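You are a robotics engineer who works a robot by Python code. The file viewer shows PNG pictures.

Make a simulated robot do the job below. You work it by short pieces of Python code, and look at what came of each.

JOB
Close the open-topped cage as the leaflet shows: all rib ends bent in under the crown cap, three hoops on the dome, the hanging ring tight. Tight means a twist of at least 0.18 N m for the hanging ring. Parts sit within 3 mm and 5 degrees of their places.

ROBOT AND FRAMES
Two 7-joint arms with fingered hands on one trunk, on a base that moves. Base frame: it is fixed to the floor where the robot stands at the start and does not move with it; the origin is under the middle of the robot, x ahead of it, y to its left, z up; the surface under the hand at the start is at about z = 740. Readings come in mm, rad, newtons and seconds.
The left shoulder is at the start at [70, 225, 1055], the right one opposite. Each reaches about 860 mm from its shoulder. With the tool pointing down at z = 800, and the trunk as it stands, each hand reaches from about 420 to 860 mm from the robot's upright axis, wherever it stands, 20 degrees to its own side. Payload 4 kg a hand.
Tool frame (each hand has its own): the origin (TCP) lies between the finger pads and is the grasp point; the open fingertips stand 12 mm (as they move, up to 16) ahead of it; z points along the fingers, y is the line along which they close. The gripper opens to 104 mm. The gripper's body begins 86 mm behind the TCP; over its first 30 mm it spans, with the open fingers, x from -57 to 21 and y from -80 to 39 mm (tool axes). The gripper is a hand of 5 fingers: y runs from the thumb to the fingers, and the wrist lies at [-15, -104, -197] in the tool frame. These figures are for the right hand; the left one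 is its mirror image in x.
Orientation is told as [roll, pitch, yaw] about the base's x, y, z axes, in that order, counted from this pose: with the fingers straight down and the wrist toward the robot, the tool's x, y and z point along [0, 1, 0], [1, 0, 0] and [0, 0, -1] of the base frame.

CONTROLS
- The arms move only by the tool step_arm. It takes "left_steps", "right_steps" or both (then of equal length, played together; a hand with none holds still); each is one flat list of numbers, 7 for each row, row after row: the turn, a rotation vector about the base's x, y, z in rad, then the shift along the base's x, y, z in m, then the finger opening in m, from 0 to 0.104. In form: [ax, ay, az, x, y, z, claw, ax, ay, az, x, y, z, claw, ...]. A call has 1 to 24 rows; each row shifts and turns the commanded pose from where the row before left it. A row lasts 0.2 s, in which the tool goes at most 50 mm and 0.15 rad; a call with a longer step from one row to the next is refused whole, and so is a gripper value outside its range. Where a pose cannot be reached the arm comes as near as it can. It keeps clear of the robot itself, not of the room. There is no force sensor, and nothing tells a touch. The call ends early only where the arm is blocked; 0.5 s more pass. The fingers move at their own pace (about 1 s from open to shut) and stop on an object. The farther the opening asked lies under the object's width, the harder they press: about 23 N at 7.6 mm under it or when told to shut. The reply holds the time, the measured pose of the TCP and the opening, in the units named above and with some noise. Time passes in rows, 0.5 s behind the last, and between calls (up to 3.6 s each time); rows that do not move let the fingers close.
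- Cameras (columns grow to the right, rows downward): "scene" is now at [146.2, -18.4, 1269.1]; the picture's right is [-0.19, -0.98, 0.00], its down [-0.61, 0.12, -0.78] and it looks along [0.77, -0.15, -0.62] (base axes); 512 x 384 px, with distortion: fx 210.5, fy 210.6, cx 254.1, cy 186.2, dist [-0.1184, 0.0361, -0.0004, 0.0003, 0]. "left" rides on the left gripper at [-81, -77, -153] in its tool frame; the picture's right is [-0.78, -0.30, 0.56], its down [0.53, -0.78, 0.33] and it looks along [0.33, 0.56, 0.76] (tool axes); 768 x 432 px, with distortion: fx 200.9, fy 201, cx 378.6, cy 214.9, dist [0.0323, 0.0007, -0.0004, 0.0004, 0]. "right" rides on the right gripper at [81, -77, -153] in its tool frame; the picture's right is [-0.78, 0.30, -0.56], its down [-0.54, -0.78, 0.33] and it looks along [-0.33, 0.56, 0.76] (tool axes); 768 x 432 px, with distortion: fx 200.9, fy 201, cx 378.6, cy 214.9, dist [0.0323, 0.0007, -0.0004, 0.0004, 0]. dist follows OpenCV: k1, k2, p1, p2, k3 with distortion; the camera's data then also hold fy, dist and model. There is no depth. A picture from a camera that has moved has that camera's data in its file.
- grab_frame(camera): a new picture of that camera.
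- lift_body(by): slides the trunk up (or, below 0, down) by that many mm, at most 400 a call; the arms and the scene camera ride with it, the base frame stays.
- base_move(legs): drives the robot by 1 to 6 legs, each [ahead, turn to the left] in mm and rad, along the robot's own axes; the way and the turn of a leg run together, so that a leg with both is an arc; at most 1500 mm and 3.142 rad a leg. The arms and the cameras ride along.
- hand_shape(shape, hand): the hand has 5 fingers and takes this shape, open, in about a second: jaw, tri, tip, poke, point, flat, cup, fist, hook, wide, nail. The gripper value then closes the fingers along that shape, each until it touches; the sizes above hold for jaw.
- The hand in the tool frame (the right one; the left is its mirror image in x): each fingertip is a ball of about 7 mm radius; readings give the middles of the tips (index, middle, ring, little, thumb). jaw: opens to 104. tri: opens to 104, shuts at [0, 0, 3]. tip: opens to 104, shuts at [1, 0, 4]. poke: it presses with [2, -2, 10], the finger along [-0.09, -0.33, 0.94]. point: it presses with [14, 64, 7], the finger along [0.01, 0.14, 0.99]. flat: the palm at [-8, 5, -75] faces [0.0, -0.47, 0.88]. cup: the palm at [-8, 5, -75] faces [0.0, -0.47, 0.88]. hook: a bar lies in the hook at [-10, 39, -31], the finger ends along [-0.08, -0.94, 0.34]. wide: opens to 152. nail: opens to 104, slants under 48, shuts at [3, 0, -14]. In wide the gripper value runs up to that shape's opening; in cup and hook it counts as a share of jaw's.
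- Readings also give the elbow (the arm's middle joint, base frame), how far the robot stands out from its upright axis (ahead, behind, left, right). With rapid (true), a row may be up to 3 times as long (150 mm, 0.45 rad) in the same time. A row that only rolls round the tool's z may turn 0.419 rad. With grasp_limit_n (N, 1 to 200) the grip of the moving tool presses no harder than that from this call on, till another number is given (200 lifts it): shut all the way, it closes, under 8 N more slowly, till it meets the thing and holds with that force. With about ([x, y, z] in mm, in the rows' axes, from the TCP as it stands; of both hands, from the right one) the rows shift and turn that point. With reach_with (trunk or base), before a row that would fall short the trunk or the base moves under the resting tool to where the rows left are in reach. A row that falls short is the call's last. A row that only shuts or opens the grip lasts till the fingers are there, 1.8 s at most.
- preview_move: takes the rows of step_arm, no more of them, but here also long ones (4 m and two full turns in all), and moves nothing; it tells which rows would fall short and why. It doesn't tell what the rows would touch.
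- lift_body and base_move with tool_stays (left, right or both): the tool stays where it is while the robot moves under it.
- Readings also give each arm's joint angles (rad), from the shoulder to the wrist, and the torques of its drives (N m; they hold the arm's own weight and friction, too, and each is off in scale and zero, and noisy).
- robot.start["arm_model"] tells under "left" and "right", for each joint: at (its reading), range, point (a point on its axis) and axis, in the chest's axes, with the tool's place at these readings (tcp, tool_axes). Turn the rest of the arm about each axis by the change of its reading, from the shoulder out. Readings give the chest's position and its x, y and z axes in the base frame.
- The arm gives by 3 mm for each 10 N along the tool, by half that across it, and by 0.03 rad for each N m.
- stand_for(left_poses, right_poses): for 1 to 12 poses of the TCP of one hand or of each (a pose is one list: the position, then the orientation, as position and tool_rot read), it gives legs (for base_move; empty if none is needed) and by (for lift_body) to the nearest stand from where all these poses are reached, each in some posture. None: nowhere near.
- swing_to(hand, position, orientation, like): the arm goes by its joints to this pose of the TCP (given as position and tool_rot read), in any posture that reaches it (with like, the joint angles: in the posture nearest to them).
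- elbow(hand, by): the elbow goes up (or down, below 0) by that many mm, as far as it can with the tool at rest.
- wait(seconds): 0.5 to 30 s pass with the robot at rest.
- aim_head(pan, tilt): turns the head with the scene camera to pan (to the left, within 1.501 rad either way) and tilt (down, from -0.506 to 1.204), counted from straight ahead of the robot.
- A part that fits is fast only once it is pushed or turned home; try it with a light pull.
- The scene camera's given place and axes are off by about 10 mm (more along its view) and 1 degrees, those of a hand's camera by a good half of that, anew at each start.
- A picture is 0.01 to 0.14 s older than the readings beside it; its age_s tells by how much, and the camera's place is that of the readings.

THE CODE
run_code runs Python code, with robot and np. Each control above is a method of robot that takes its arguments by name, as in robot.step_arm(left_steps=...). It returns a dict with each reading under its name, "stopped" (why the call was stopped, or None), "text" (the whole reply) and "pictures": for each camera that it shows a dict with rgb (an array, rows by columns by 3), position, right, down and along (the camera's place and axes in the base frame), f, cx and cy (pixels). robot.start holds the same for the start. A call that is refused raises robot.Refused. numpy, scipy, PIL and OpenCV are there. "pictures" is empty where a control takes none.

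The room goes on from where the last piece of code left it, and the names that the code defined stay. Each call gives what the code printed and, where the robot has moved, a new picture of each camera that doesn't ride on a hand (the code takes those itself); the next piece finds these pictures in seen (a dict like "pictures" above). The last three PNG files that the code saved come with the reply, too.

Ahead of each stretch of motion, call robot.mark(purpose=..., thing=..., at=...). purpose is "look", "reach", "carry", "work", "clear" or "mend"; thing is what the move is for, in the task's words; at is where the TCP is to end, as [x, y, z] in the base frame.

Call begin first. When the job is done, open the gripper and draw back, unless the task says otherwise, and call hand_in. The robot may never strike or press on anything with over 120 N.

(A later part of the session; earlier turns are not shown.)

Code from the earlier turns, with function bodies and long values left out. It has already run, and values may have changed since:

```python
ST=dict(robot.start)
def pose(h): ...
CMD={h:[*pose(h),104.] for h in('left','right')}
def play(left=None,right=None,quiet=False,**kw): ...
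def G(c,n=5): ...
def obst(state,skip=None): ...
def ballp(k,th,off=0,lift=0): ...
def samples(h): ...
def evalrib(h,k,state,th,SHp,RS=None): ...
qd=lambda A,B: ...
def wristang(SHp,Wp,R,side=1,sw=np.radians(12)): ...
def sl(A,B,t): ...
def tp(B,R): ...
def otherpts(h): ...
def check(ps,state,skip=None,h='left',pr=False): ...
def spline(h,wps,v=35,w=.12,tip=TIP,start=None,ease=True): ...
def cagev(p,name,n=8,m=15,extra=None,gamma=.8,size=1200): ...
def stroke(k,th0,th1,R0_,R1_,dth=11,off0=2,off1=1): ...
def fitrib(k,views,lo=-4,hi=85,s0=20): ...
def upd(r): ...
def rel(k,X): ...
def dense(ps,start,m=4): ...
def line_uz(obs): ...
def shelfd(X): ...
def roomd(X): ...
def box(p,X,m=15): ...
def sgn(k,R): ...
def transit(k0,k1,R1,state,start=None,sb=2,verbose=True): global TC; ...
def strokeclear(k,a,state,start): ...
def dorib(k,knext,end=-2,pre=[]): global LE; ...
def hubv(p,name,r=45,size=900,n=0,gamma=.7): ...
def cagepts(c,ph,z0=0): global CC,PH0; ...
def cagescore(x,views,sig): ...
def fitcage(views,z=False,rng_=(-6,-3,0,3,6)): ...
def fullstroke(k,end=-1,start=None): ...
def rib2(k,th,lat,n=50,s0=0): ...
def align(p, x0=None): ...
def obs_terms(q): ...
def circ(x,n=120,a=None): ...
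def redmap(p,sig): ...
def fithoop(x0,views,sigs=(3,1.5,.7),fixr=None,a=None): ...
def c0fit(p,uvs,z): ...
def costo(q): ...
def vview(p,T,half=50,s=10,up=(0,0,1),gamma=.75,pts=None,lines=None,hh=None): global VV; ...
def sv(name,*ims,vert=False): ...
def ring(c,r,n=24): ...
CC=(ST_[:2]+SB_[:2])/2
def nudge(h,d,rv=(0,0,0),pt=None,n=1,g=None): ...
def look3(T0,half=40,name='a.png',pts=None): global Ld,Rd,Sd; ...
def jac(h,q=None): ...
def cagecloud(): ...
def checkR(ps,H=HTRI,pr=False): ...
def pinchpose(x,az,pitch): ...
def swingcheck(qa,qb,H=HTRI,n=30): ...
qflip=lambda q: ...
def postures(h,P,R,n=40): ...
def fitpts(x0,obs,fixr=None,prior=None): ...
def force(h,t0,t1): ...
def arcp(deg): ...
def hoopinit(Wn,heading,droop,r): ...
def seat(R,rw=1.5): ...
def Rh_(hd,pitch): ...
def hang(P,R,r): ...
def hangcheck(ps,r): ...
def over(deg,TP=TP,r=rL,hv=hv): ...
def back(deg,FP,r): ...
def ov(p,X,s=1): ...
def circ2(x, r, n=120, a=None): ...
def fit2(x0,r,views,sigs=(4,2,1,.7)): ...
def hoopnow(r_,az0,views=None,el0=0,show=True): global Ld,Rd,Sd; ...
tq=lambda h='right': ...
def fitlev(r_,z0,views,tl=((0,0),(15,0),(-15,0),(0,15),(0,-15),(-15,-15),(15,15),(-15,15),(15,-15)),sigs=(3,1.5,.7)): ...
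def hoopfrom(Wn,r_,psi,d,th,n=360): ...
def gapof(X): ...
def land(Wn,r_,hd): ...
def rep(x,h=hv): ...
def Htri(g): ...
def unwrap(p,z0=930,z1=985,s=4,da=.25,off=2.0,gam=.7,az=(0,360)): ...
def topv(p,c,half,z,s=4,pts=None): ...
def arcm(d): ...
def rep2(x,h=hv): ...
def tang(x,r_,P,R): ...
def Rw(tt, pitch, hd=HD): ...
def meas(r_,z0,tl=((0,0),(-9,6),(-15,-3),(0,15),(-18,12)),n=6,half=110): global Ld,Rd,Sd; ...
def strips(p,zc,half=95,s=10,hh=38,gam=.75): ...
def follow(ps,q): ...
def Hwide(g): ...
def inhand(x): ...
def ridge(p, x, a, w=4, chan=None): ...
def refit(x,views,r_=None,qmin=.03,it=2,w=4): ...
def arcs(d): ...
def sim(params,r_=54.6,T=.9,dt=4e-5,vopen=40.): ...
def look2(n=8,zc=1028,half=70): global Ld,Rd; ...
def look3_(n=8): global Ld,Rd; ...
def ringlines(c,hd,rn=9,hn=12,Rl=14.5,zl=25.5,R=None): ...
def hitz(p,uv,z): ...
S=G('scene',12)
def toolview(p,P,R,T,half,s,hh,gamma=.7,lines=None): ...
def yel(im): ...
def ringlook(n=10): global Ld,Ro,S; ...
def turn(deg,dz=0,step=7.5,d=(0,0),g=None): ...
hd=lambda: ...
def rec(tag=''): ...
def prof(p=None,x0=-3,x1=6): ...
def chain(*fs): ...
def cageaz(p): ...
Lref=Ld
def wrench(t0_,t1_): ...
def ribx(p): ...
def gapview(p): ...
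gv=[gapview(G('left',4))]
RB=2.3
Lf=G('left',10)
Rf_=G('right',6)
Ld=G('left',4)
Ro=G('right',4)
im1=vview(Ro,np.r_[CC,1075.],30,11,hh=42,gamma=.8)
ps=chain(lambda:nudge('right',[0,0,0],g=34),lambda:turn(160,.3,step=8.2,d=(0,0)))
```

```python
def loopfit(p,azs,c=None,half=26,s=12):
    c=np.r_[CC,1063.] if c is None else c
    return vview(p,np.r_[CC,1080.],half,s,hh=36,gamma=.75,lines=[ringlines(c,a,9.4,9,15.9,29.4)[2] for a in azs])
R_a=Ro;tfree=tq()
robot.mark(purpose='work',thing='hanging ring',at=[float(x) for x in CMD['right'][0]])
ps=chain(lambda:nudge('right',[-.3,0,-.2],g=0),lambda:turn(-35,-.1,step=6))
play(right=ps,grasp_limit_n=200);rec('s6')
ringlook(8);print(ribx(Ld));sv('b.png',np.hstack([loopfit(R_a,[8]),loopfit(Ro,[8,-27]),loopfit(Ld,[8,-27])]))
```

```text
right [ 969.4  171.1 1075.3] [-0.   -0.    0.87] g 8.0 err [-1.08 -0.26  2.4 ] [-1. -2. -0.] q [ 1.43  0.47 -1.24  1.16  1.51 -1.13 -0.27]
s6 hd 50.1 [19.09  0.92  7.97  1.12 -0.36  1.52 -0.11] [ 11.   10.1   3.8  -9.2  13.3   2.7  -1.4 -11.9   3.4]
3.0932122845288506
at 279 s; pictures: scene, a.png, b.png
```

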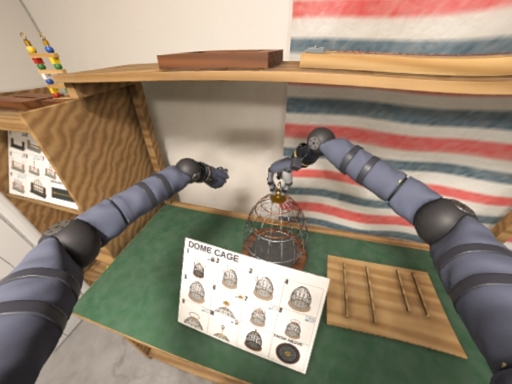

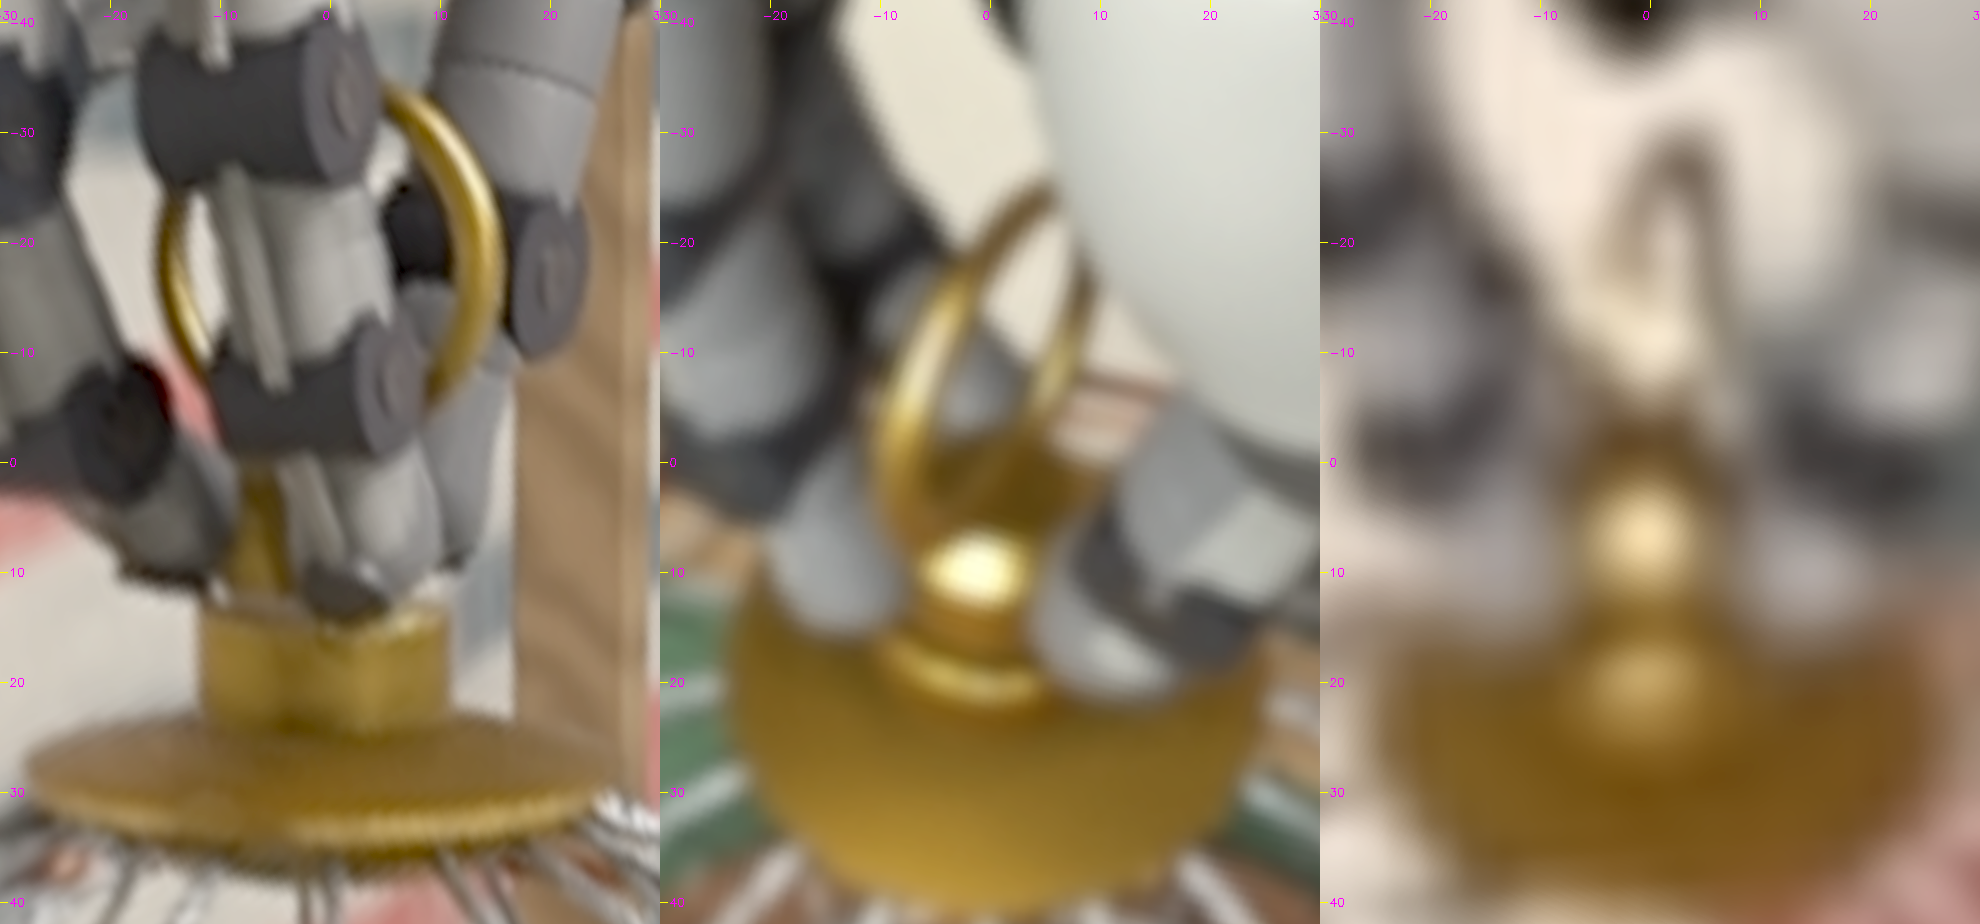

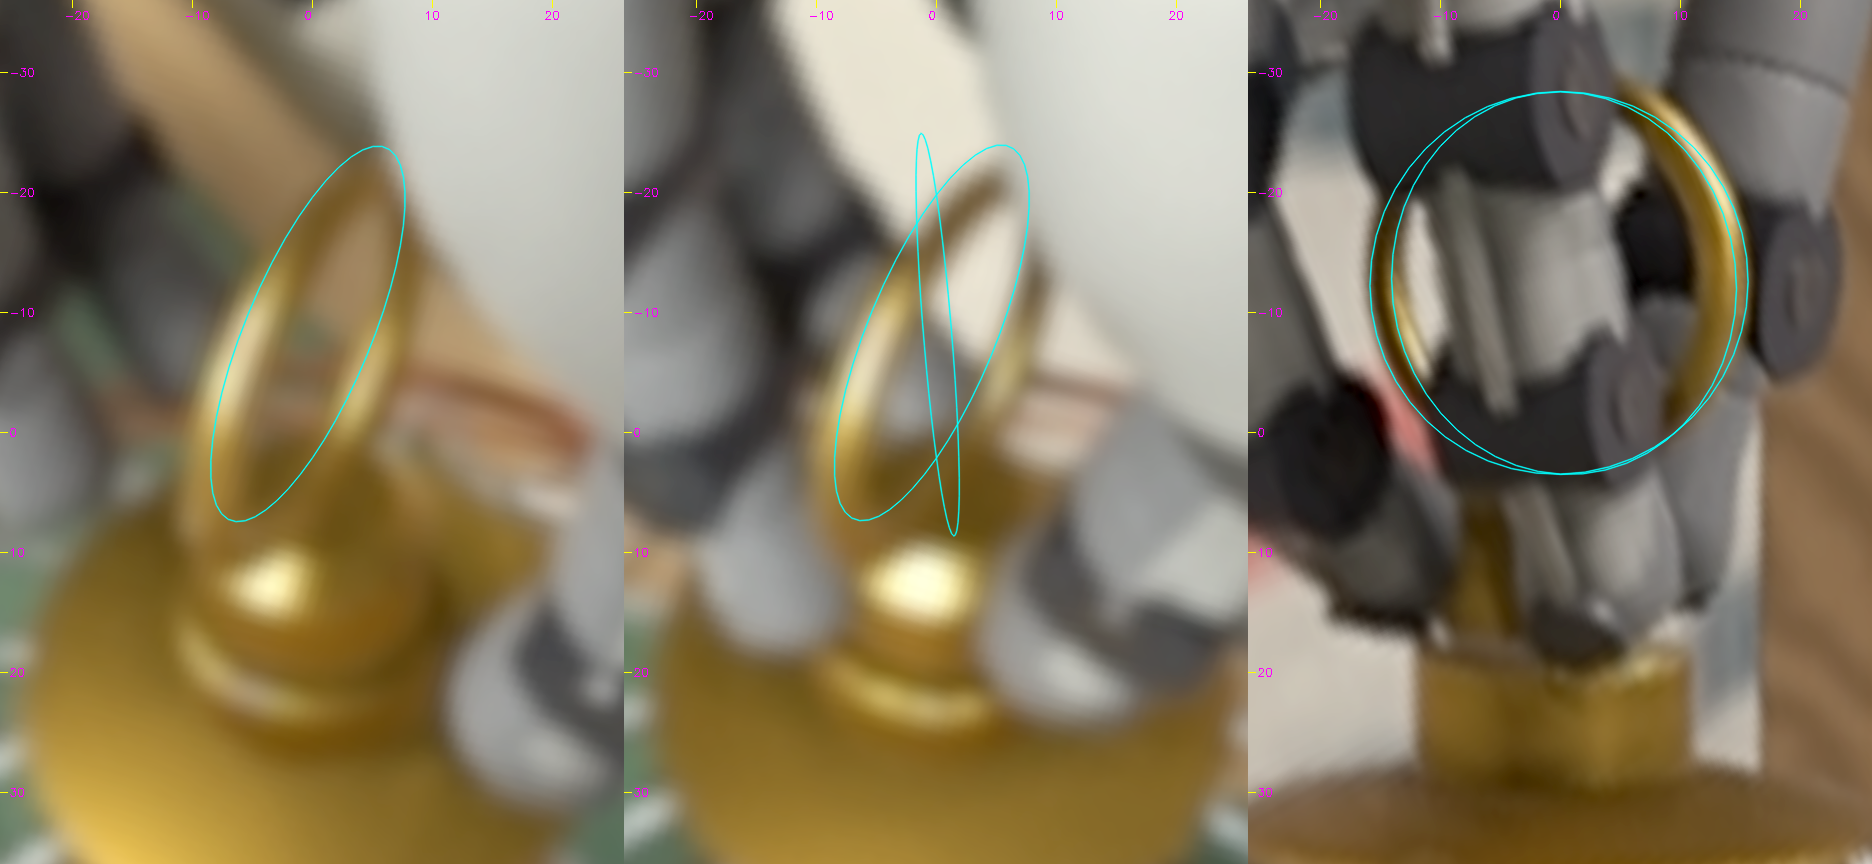

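```python
ims=[];RB=2.8
for k in range(3):
    play(right=turn(-41.7,-.15,step=7),quiet=True);rec('s6')
    Ld=G('left',4);Ro=G('right',4);x=ribx(Ld);print('rib',x,pose('right')[0]-CMD['right'][0]);ims.append(np.vstack([loopfit(Ro,[hd()-77],s=9),loopfit(Ld,[hd()-77],s=9)]))
    if abs(x-RB)>3.2: print('cage turns');break
sv('a.png',np.hstack(ims));sv('b.png',np.vstack([vview(p,[*CC,1000],100,6,hh=55) for p in(Lref,Ld)]))
```

```text
s6 hd 8.4 [19.25  1.07  8.14 -0.1  -1.4   0.96  0.01] [ 11.1   9.5   4.2  -9.2  13.3   2.7  -0.8 -12.4   3.3]
rib 2.2931964234331206 [-1.3   0.73  1.65]
s6 hd -33.3 [19.42  1.17  6.91 -0.74 -1.84  0.35  0.13] [ 13.5   6.5   3.2  -9.2  13.3   2.7  -0.6 -13.2   3.3]
rib 2.3826177561214794 [-0.88  1.58  3.1 ]
s6 hd -75.0 [20.91  1.52  3.55  0.01 -1.48 -0.49 -0.01] [  9.8  10.    4.1  -8.7  11.6   3.6   2.8 -12.7   2.7]
rib 2.5047683881927965 [0.33 0.07 0.45]
at 284 s; pictures: scene, a.png, b.png
```

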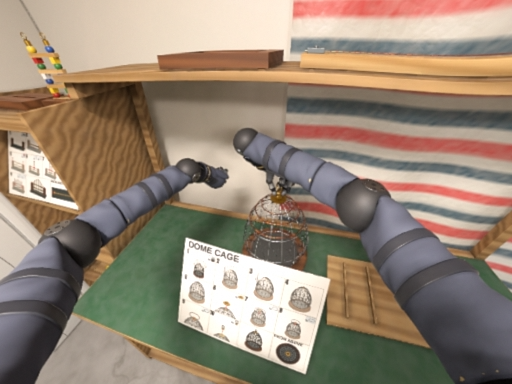

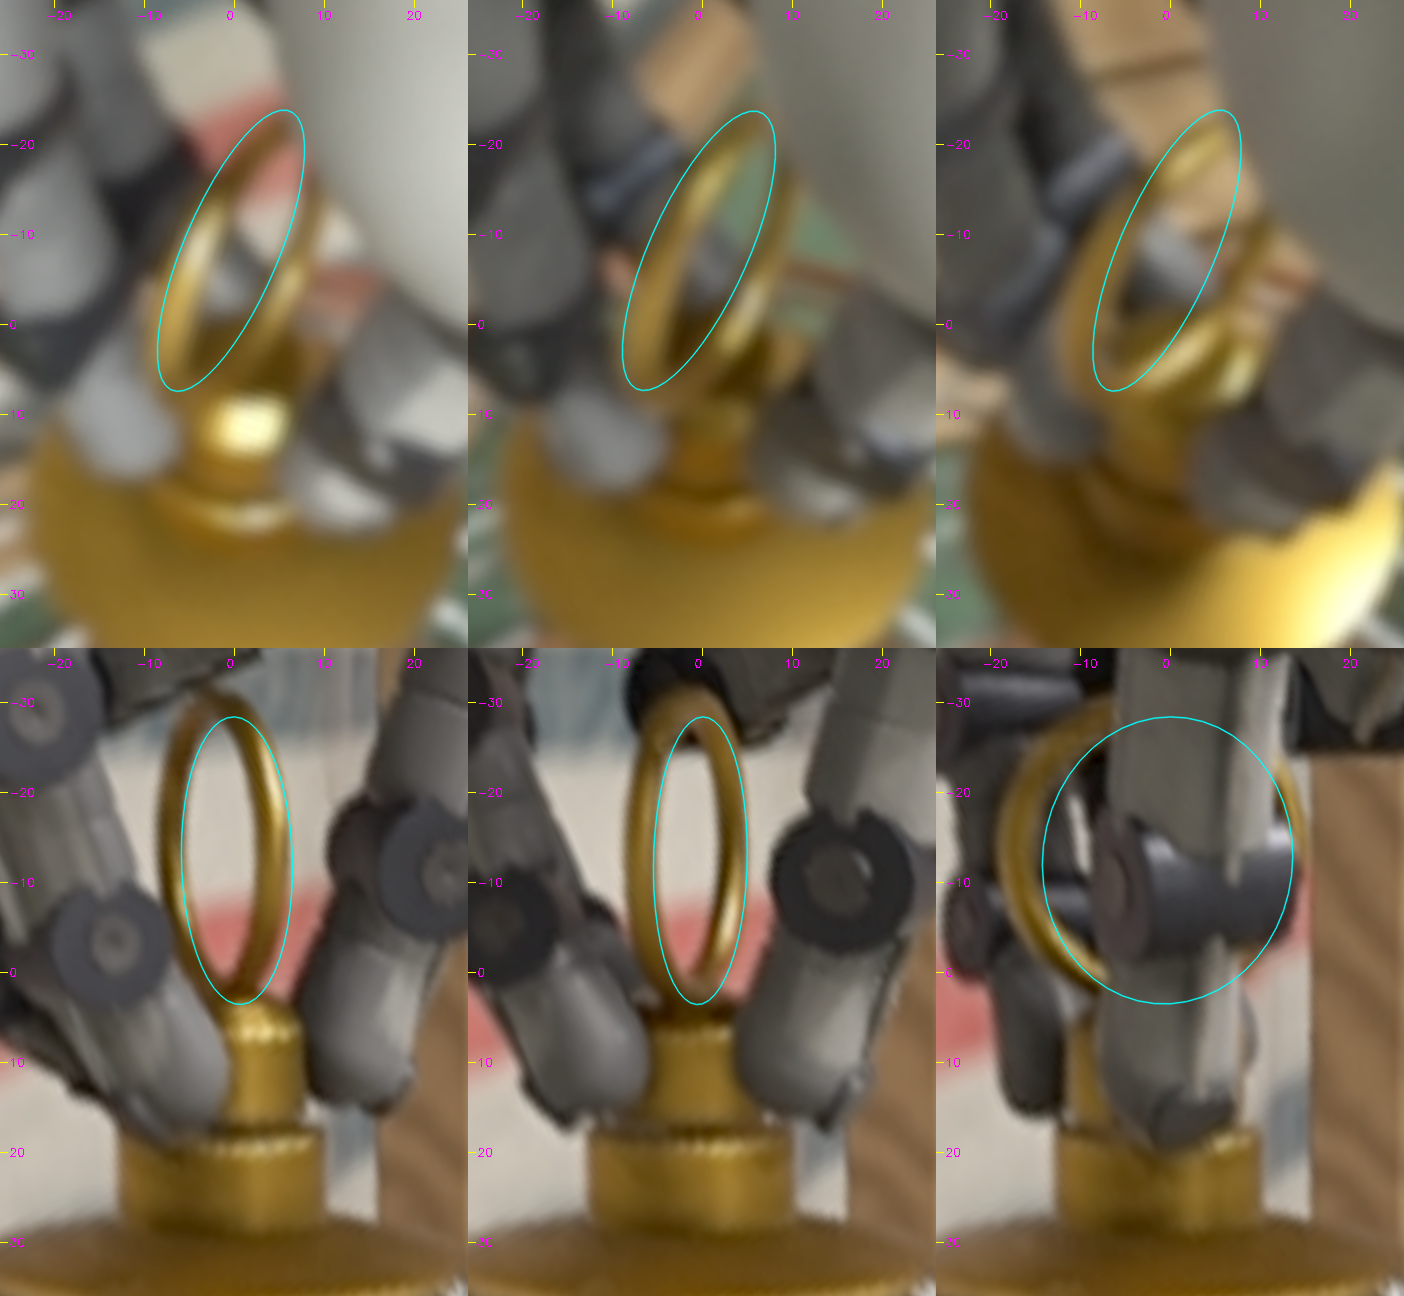

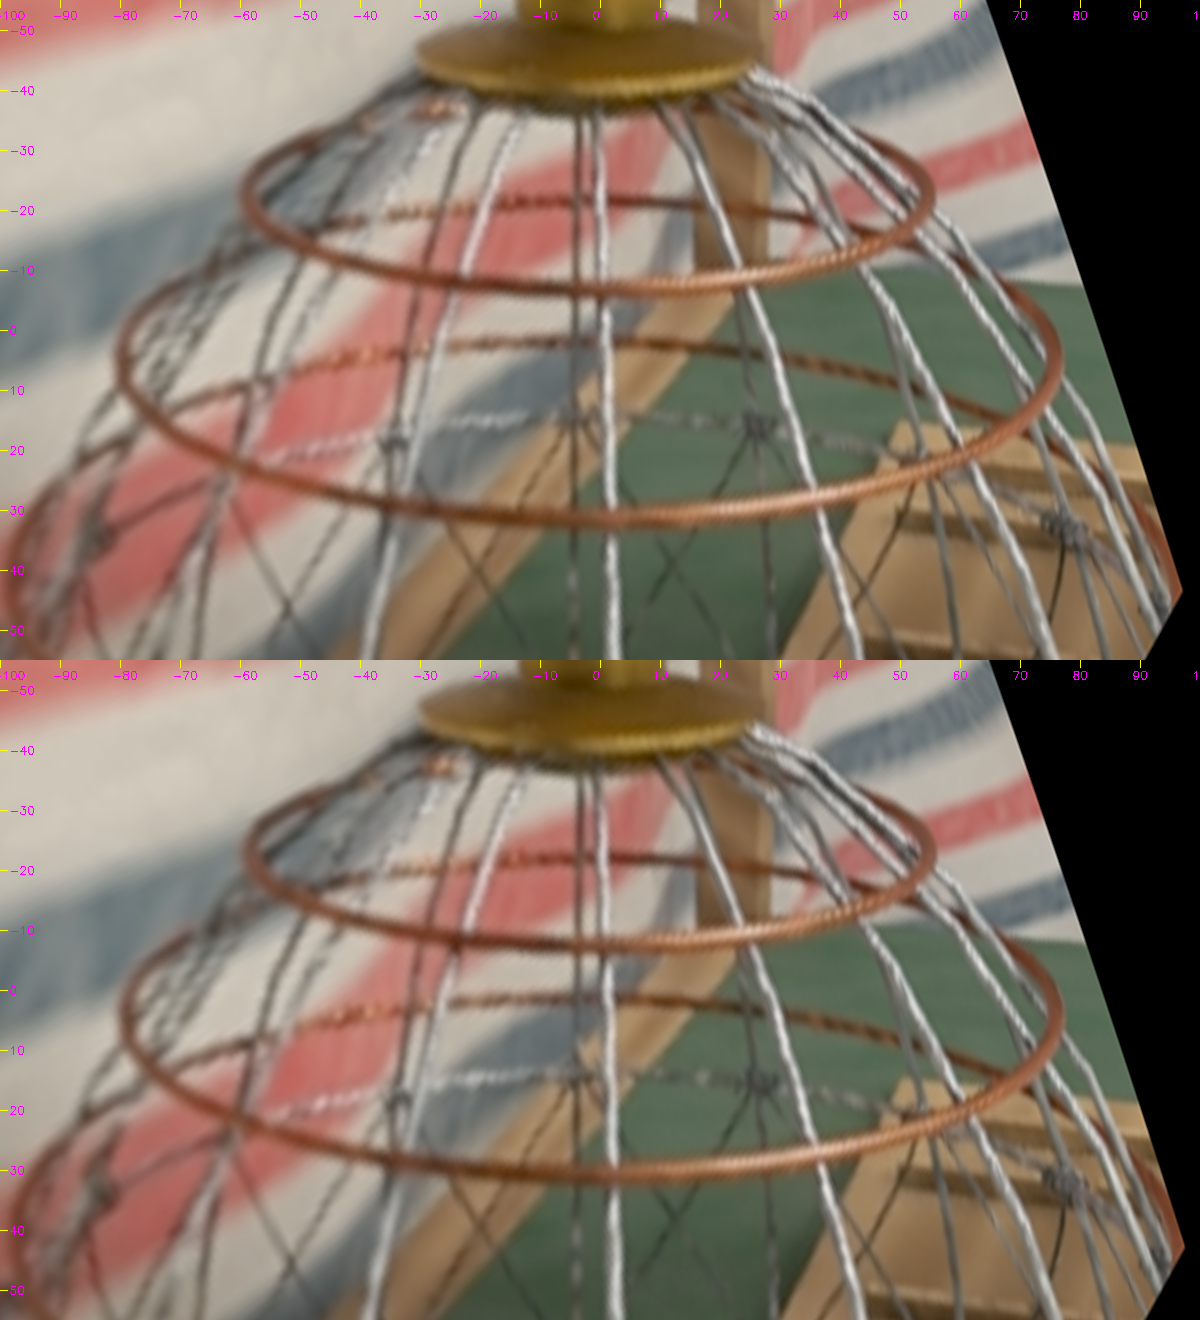

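```python
robot.mark(purpose='reach',thing='hanging ring',at=[float(x) for x in CMD['right'][0]+[0,0,.3]])
ps=chain(lambda:nudge('right',[0,0,0],g=34),lambda:turn(160,.3,step=8.2,d=(.2,-.2)))
play(right=ps);rec('free')
Ld=G('left',4);Ro=G('right',4);ims=[np.vstack([loopfit(Ro,[hd()-70],s=8,half=22),loopfit(Ld,[hd()-70],s=8,half=22)])]
robot.mark(purpose='work',thing='hanging ring',at=[float(x) for x in CMD['right'][0]])
for k in range(2):
    ps=chain(lambda:nudge('right',[0,0,-.1],g=0),lambda:turn(-40,-.15,step=7)) if k==0 else turn(-40,-.15,step=7)
    play(right=ps,quiet=True,grasp_limit_n=19);rec('s7')
    Ld=G('left',4);Ro=G('right',4);x=ribx(Ld);print('rib',x,pose('right')[0]-CMD['right'][0]);ims.append(np.vstack([loopfit(Ro,[hd()-70],s=8,half=22),loopfit(Ld,[hd()-70],s=8,half=22)]))
    if abs(x-RB)>3.2: print('cage turns');break
sv('a.png',np.hstack(ims));sv('b.png',gapview(G('left',10)))
```

```text
right [ 973.2  170.1 1075.2] [ 0.   -0.    1.49] g 34.7 err [ 2.24 -0.94  2.45] [3. 2. 1.] q [ 1.48  0.25 -1.16  0.63  1.8  -1.46 -1.16]
free hd 85.0 [18.91 -0.48  4.76  2.93  0.84  0.28 -0.1 ] [  9.2  24.    3.4  -7.8  24.2   3.4  -0.2 -25.1   3.2]
s7 hd 45.0 [17.91 -0.39  6.77  2.63  0.53  0.51  0.08] [  9.3  13.6   4.4  -9.   12.4   3.7  -0.7 -12.8   1.6]
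rib 2.0891759771916942 [ 0.55 -1.69  2.  ]
s7 hd 5.0 [17.15 -1.74  7.99  1.29 -0.25  0.88  0.1 ] [  9.1  13.1   4.4  -9.   10.1   3.5   0.3 -14.    3.4]
rib 2.0060254178519368 [-0.7  -1.9   2.05]
at 294 s; pictures: scene, a.png, b.png
```

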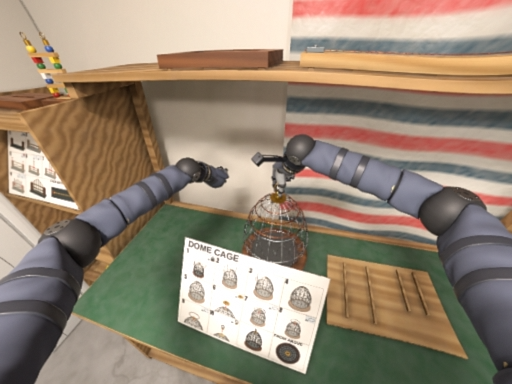

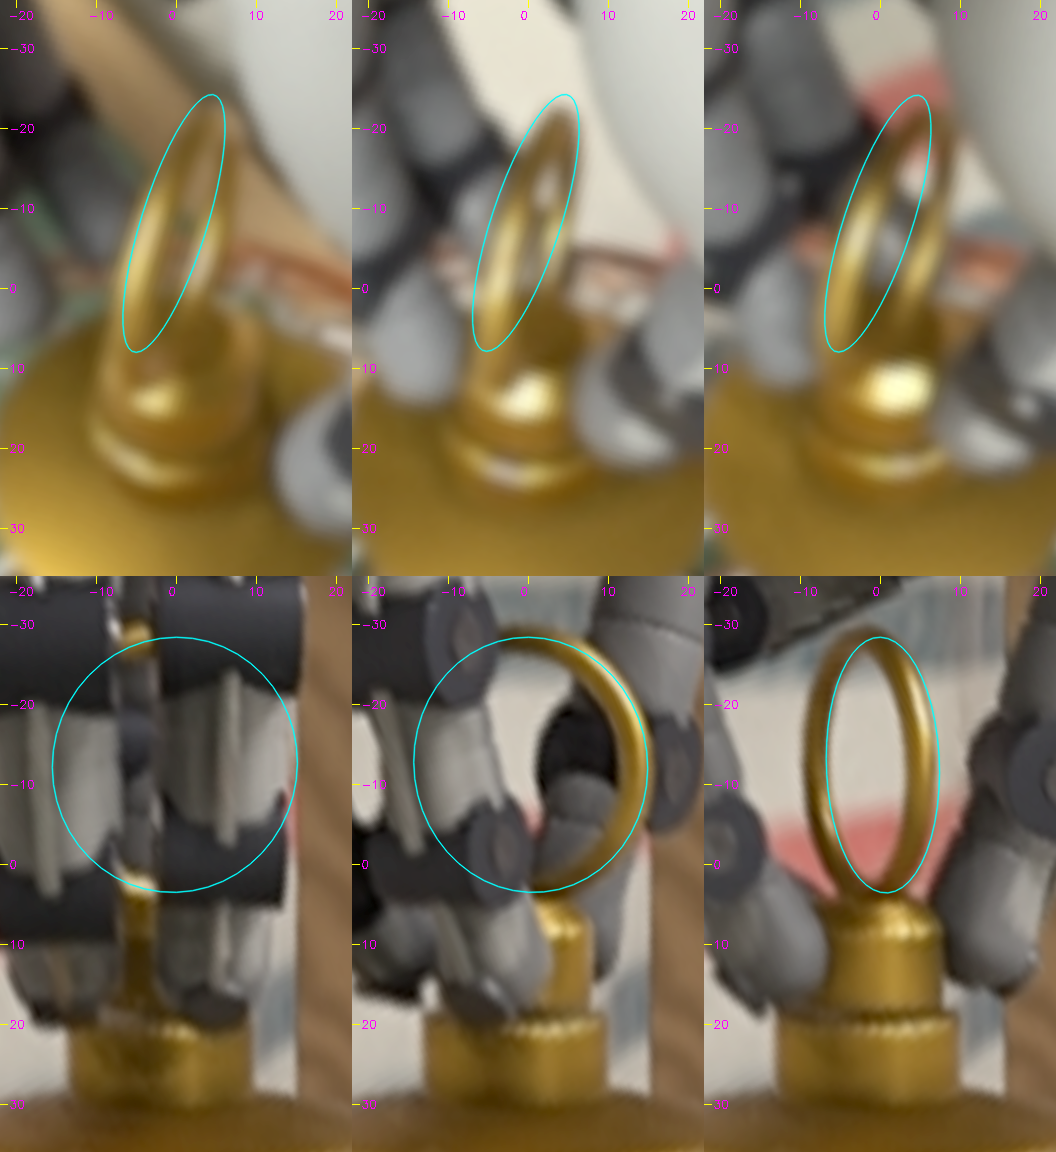

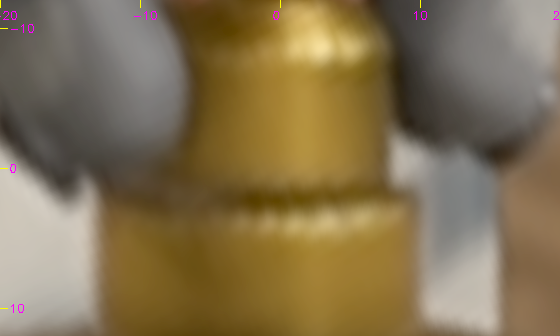

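```python
ims=[];RB=2.1
for k in range(3):
    play(right=turn(-26.7,-.08,step=6.7),quiet=True);rec('s7')
    Ld=G('left',4);Ro=G('right',4);x=ribx(Ld);print('rib',x,pose('right')[0]-CMD['right'][0]);ims.append(np.vstack([loopfit(Ro,[hd()-70],s=8,half=22),loopfit(Ld,[hd()-70],s=8,half=22)]))
    if abs(x-RB)>2.8: print('cage turns');break
sv('a.png',np.hstack(ims));sv('b.png',gapview(G('left',10)))
```

```text
s7 hd -21.7 [18.85 -1.44  7.6   0.15 -1.21  1.06  0.09] [  9.1  13.1   4.4  -9.5   8.4   3.1  -0.6 -13.1   2.1]
rib 2.8308683065508693 [-1.73 -1.03  2.03]
s7 hd -48.4 [19.64 -0.65  7.36  0.88 -1.25  0.91  0.22] [ 10.5  12.3   3.9  -9.7   9.7   3.7  -0.6 -13.1   2.1]
rib 2.8588685378280165 [-2.37  0.18  2.61]
s7 hd -75.1 [20.51  0.39  5.07  1.41 -1.51  0.89  0.24] [  7.5  12.7   3.8  -9.2   8.4   2.6   0.3 -14.2   1.5]
rib 1.3617640224917515 [-2.57  0.37  2.29]
at 297 s; pictures: scene, a.png, b.png
```

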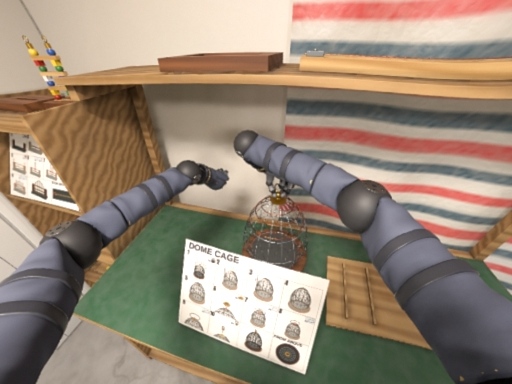

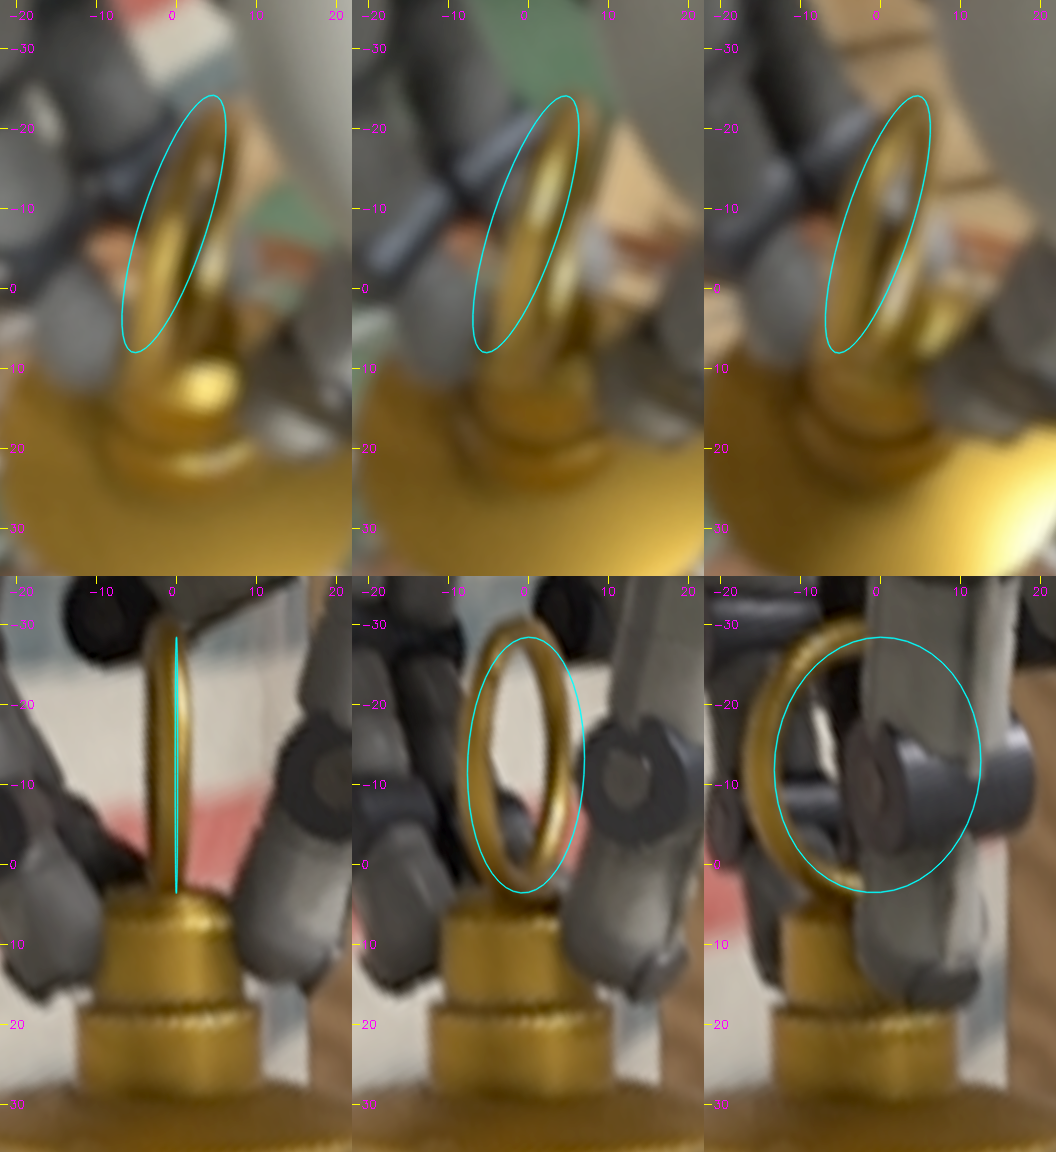

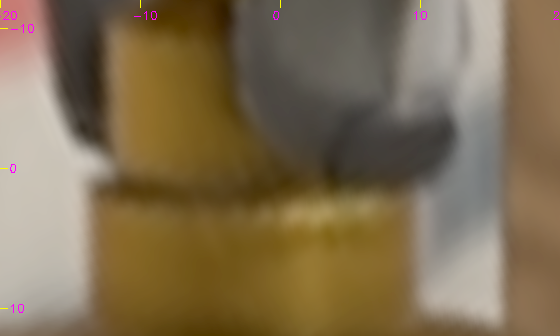

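```python
robot.mark(purpose='reach',thing='hanging ring',at=[float(x) for x in CMD['right'][0]+[-1.2,0,.3]])
ps=chain(lambda:nudge('right',[0,0,0],g=34),lambda:turn(163,.2,step=8.2,d=(-1.2,0)))
play(right=ps);rec('free');tfree=tq()
ringlook(8);sv('b.png',np.hstack([loopfit(Ro,[38]),loopfit(S,[38])]));print(ribx(Ld),ST['chest position'],ST['robot x, y, heading'])
```

```text
right [ 970.1  171.8 1073.4] [ 0.   -0.    1.54] g 34.1 err [0.32 0.76 1.09] [2. 1. 5.] q [ 1.48  0.22 -1.16  0.57  1.81 -1.49 -1.23]
free hd 87.9 [19.64 -0.55  4.18  2.44  0.71  0.21 -0.07] [  8.6  23.4   4.1  -8.6  23.7   4.1   0.2 -24.9   2.5]
2.9823400249933334 [291.7, 282.0, 1260.0] [293.8, 279.9, -0.019]
at 303 s; pictures: scene, a.png, b.png
```

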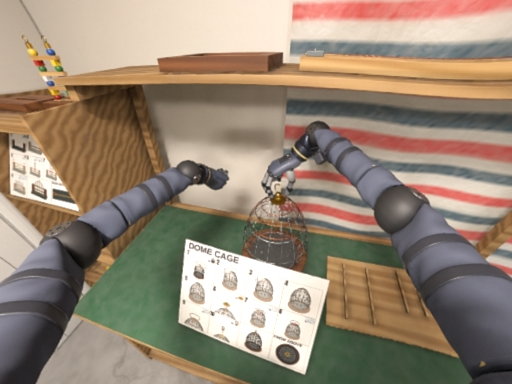

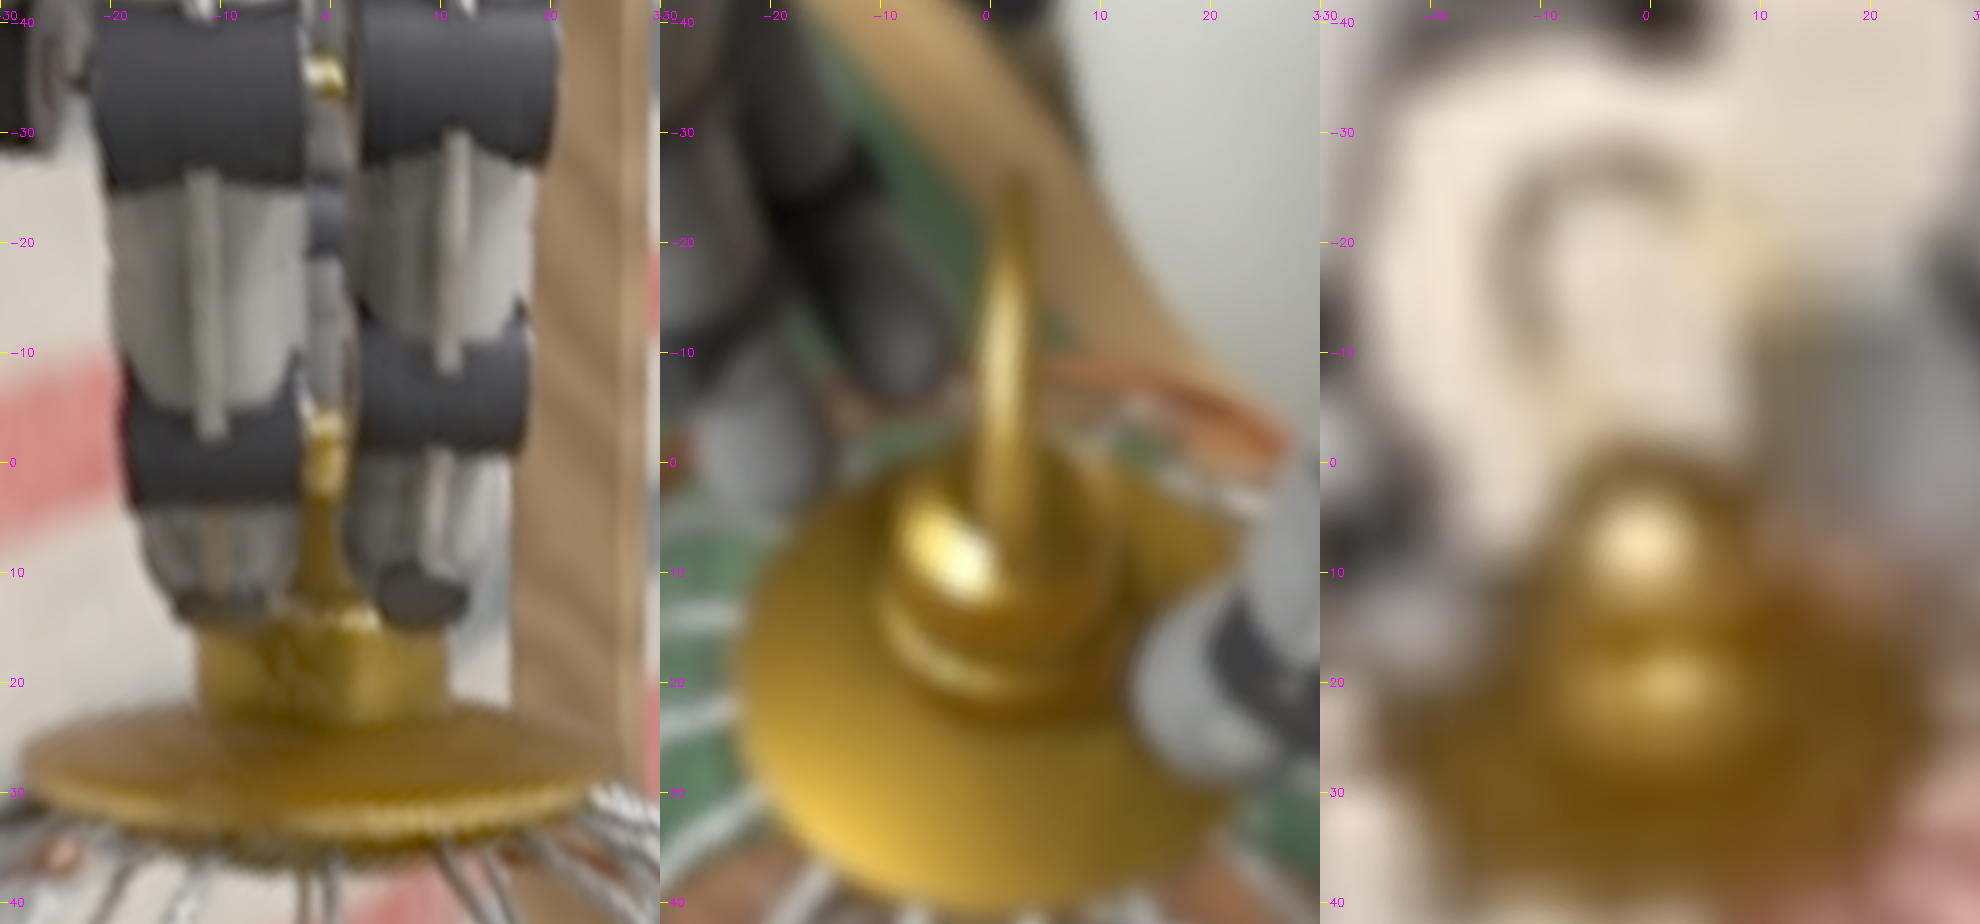

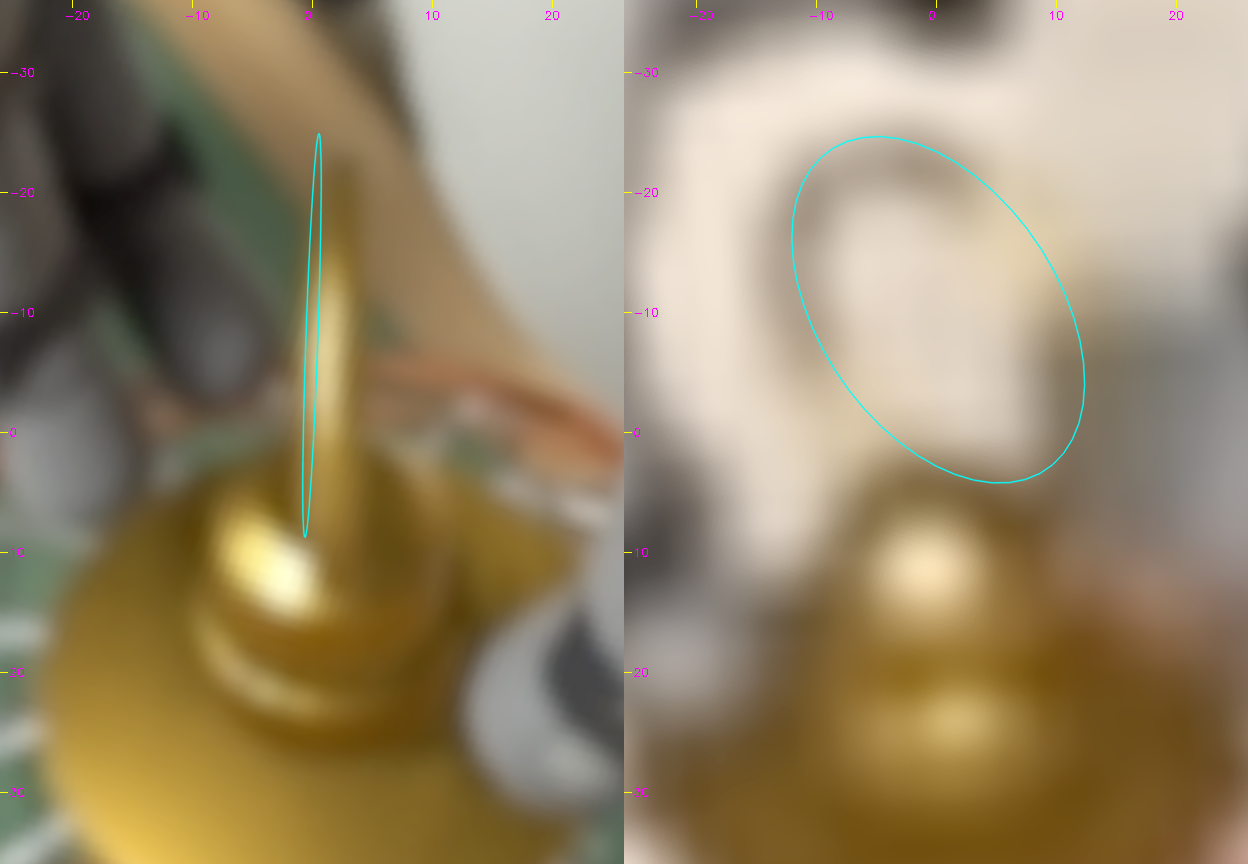

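```python
robot.mark(purpose='work',thing='hanging ring',at=[float(x) for x in CMD['right'][0]])
ims=[];RB=2.6
for k in range(3):
    ps=chain(lambda:nudge('right',[0,0,-.1],g=0),lambda:turn(-20,0,step=5)) if k==0 else turn(-20,0,step=5)
    play(right=ps,quiet=True,grasp_limit_n=200);rec('s8')
    Ld=G('left',4);Ro=G('right',4);x=ribx(Ld);print('rib',x,pose('right')[0]-CMD['right'][0],ST['right_tool_rot']);ims.append(np.vstack([loopfit(Ro,[hd()-51],s=8,half=22),loopfit(Ld,[hd()-51],s=8,half=22)]))
    if abs(x-RB)>2.8: print('cage turns');break
sv('a.png',np.hstack(ims));sv('b.png',np.vstack([vview(p,[*CC,1000],100,6,hh=55) for p in(Lref,Ld)]))
```

```text
s8 hd 67.9 [19.46  1.01  7.46  2.16  0.32  1.05 -0.01] [  7.3  11.5   4.1  -9.4  10.6   4.4  -1.4 -13.3   2.8]
rib 2.9389945592289877 [0.29 0.42 1.69] [-0.002, -0.002, 1.19]
s8 hd 47.9 [19.58  1.52  8.33  0.98 -0.2   1.17 -0.11] [  8.1  12.2   3.   -9.4  10.6   4.4  -0.3 -13.1   3.3]
rib 2.470928688898135 [0.44 0.33 1.69] [0.002, -0.003, 0.839]
s8 hd 27.9 [19.96  1.92  8.69  0.33 -0.87  0.88 -0.07] [  8.   11.1   4.8  -9.4  10.6   4.4  -1.  -12.7   2.8]
rib 2.4538446352778602 [0.44 0.59 1.59] [0.003, -0.006, 0.486]
at 308 s; pictures: scene, a.png, b.png
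```

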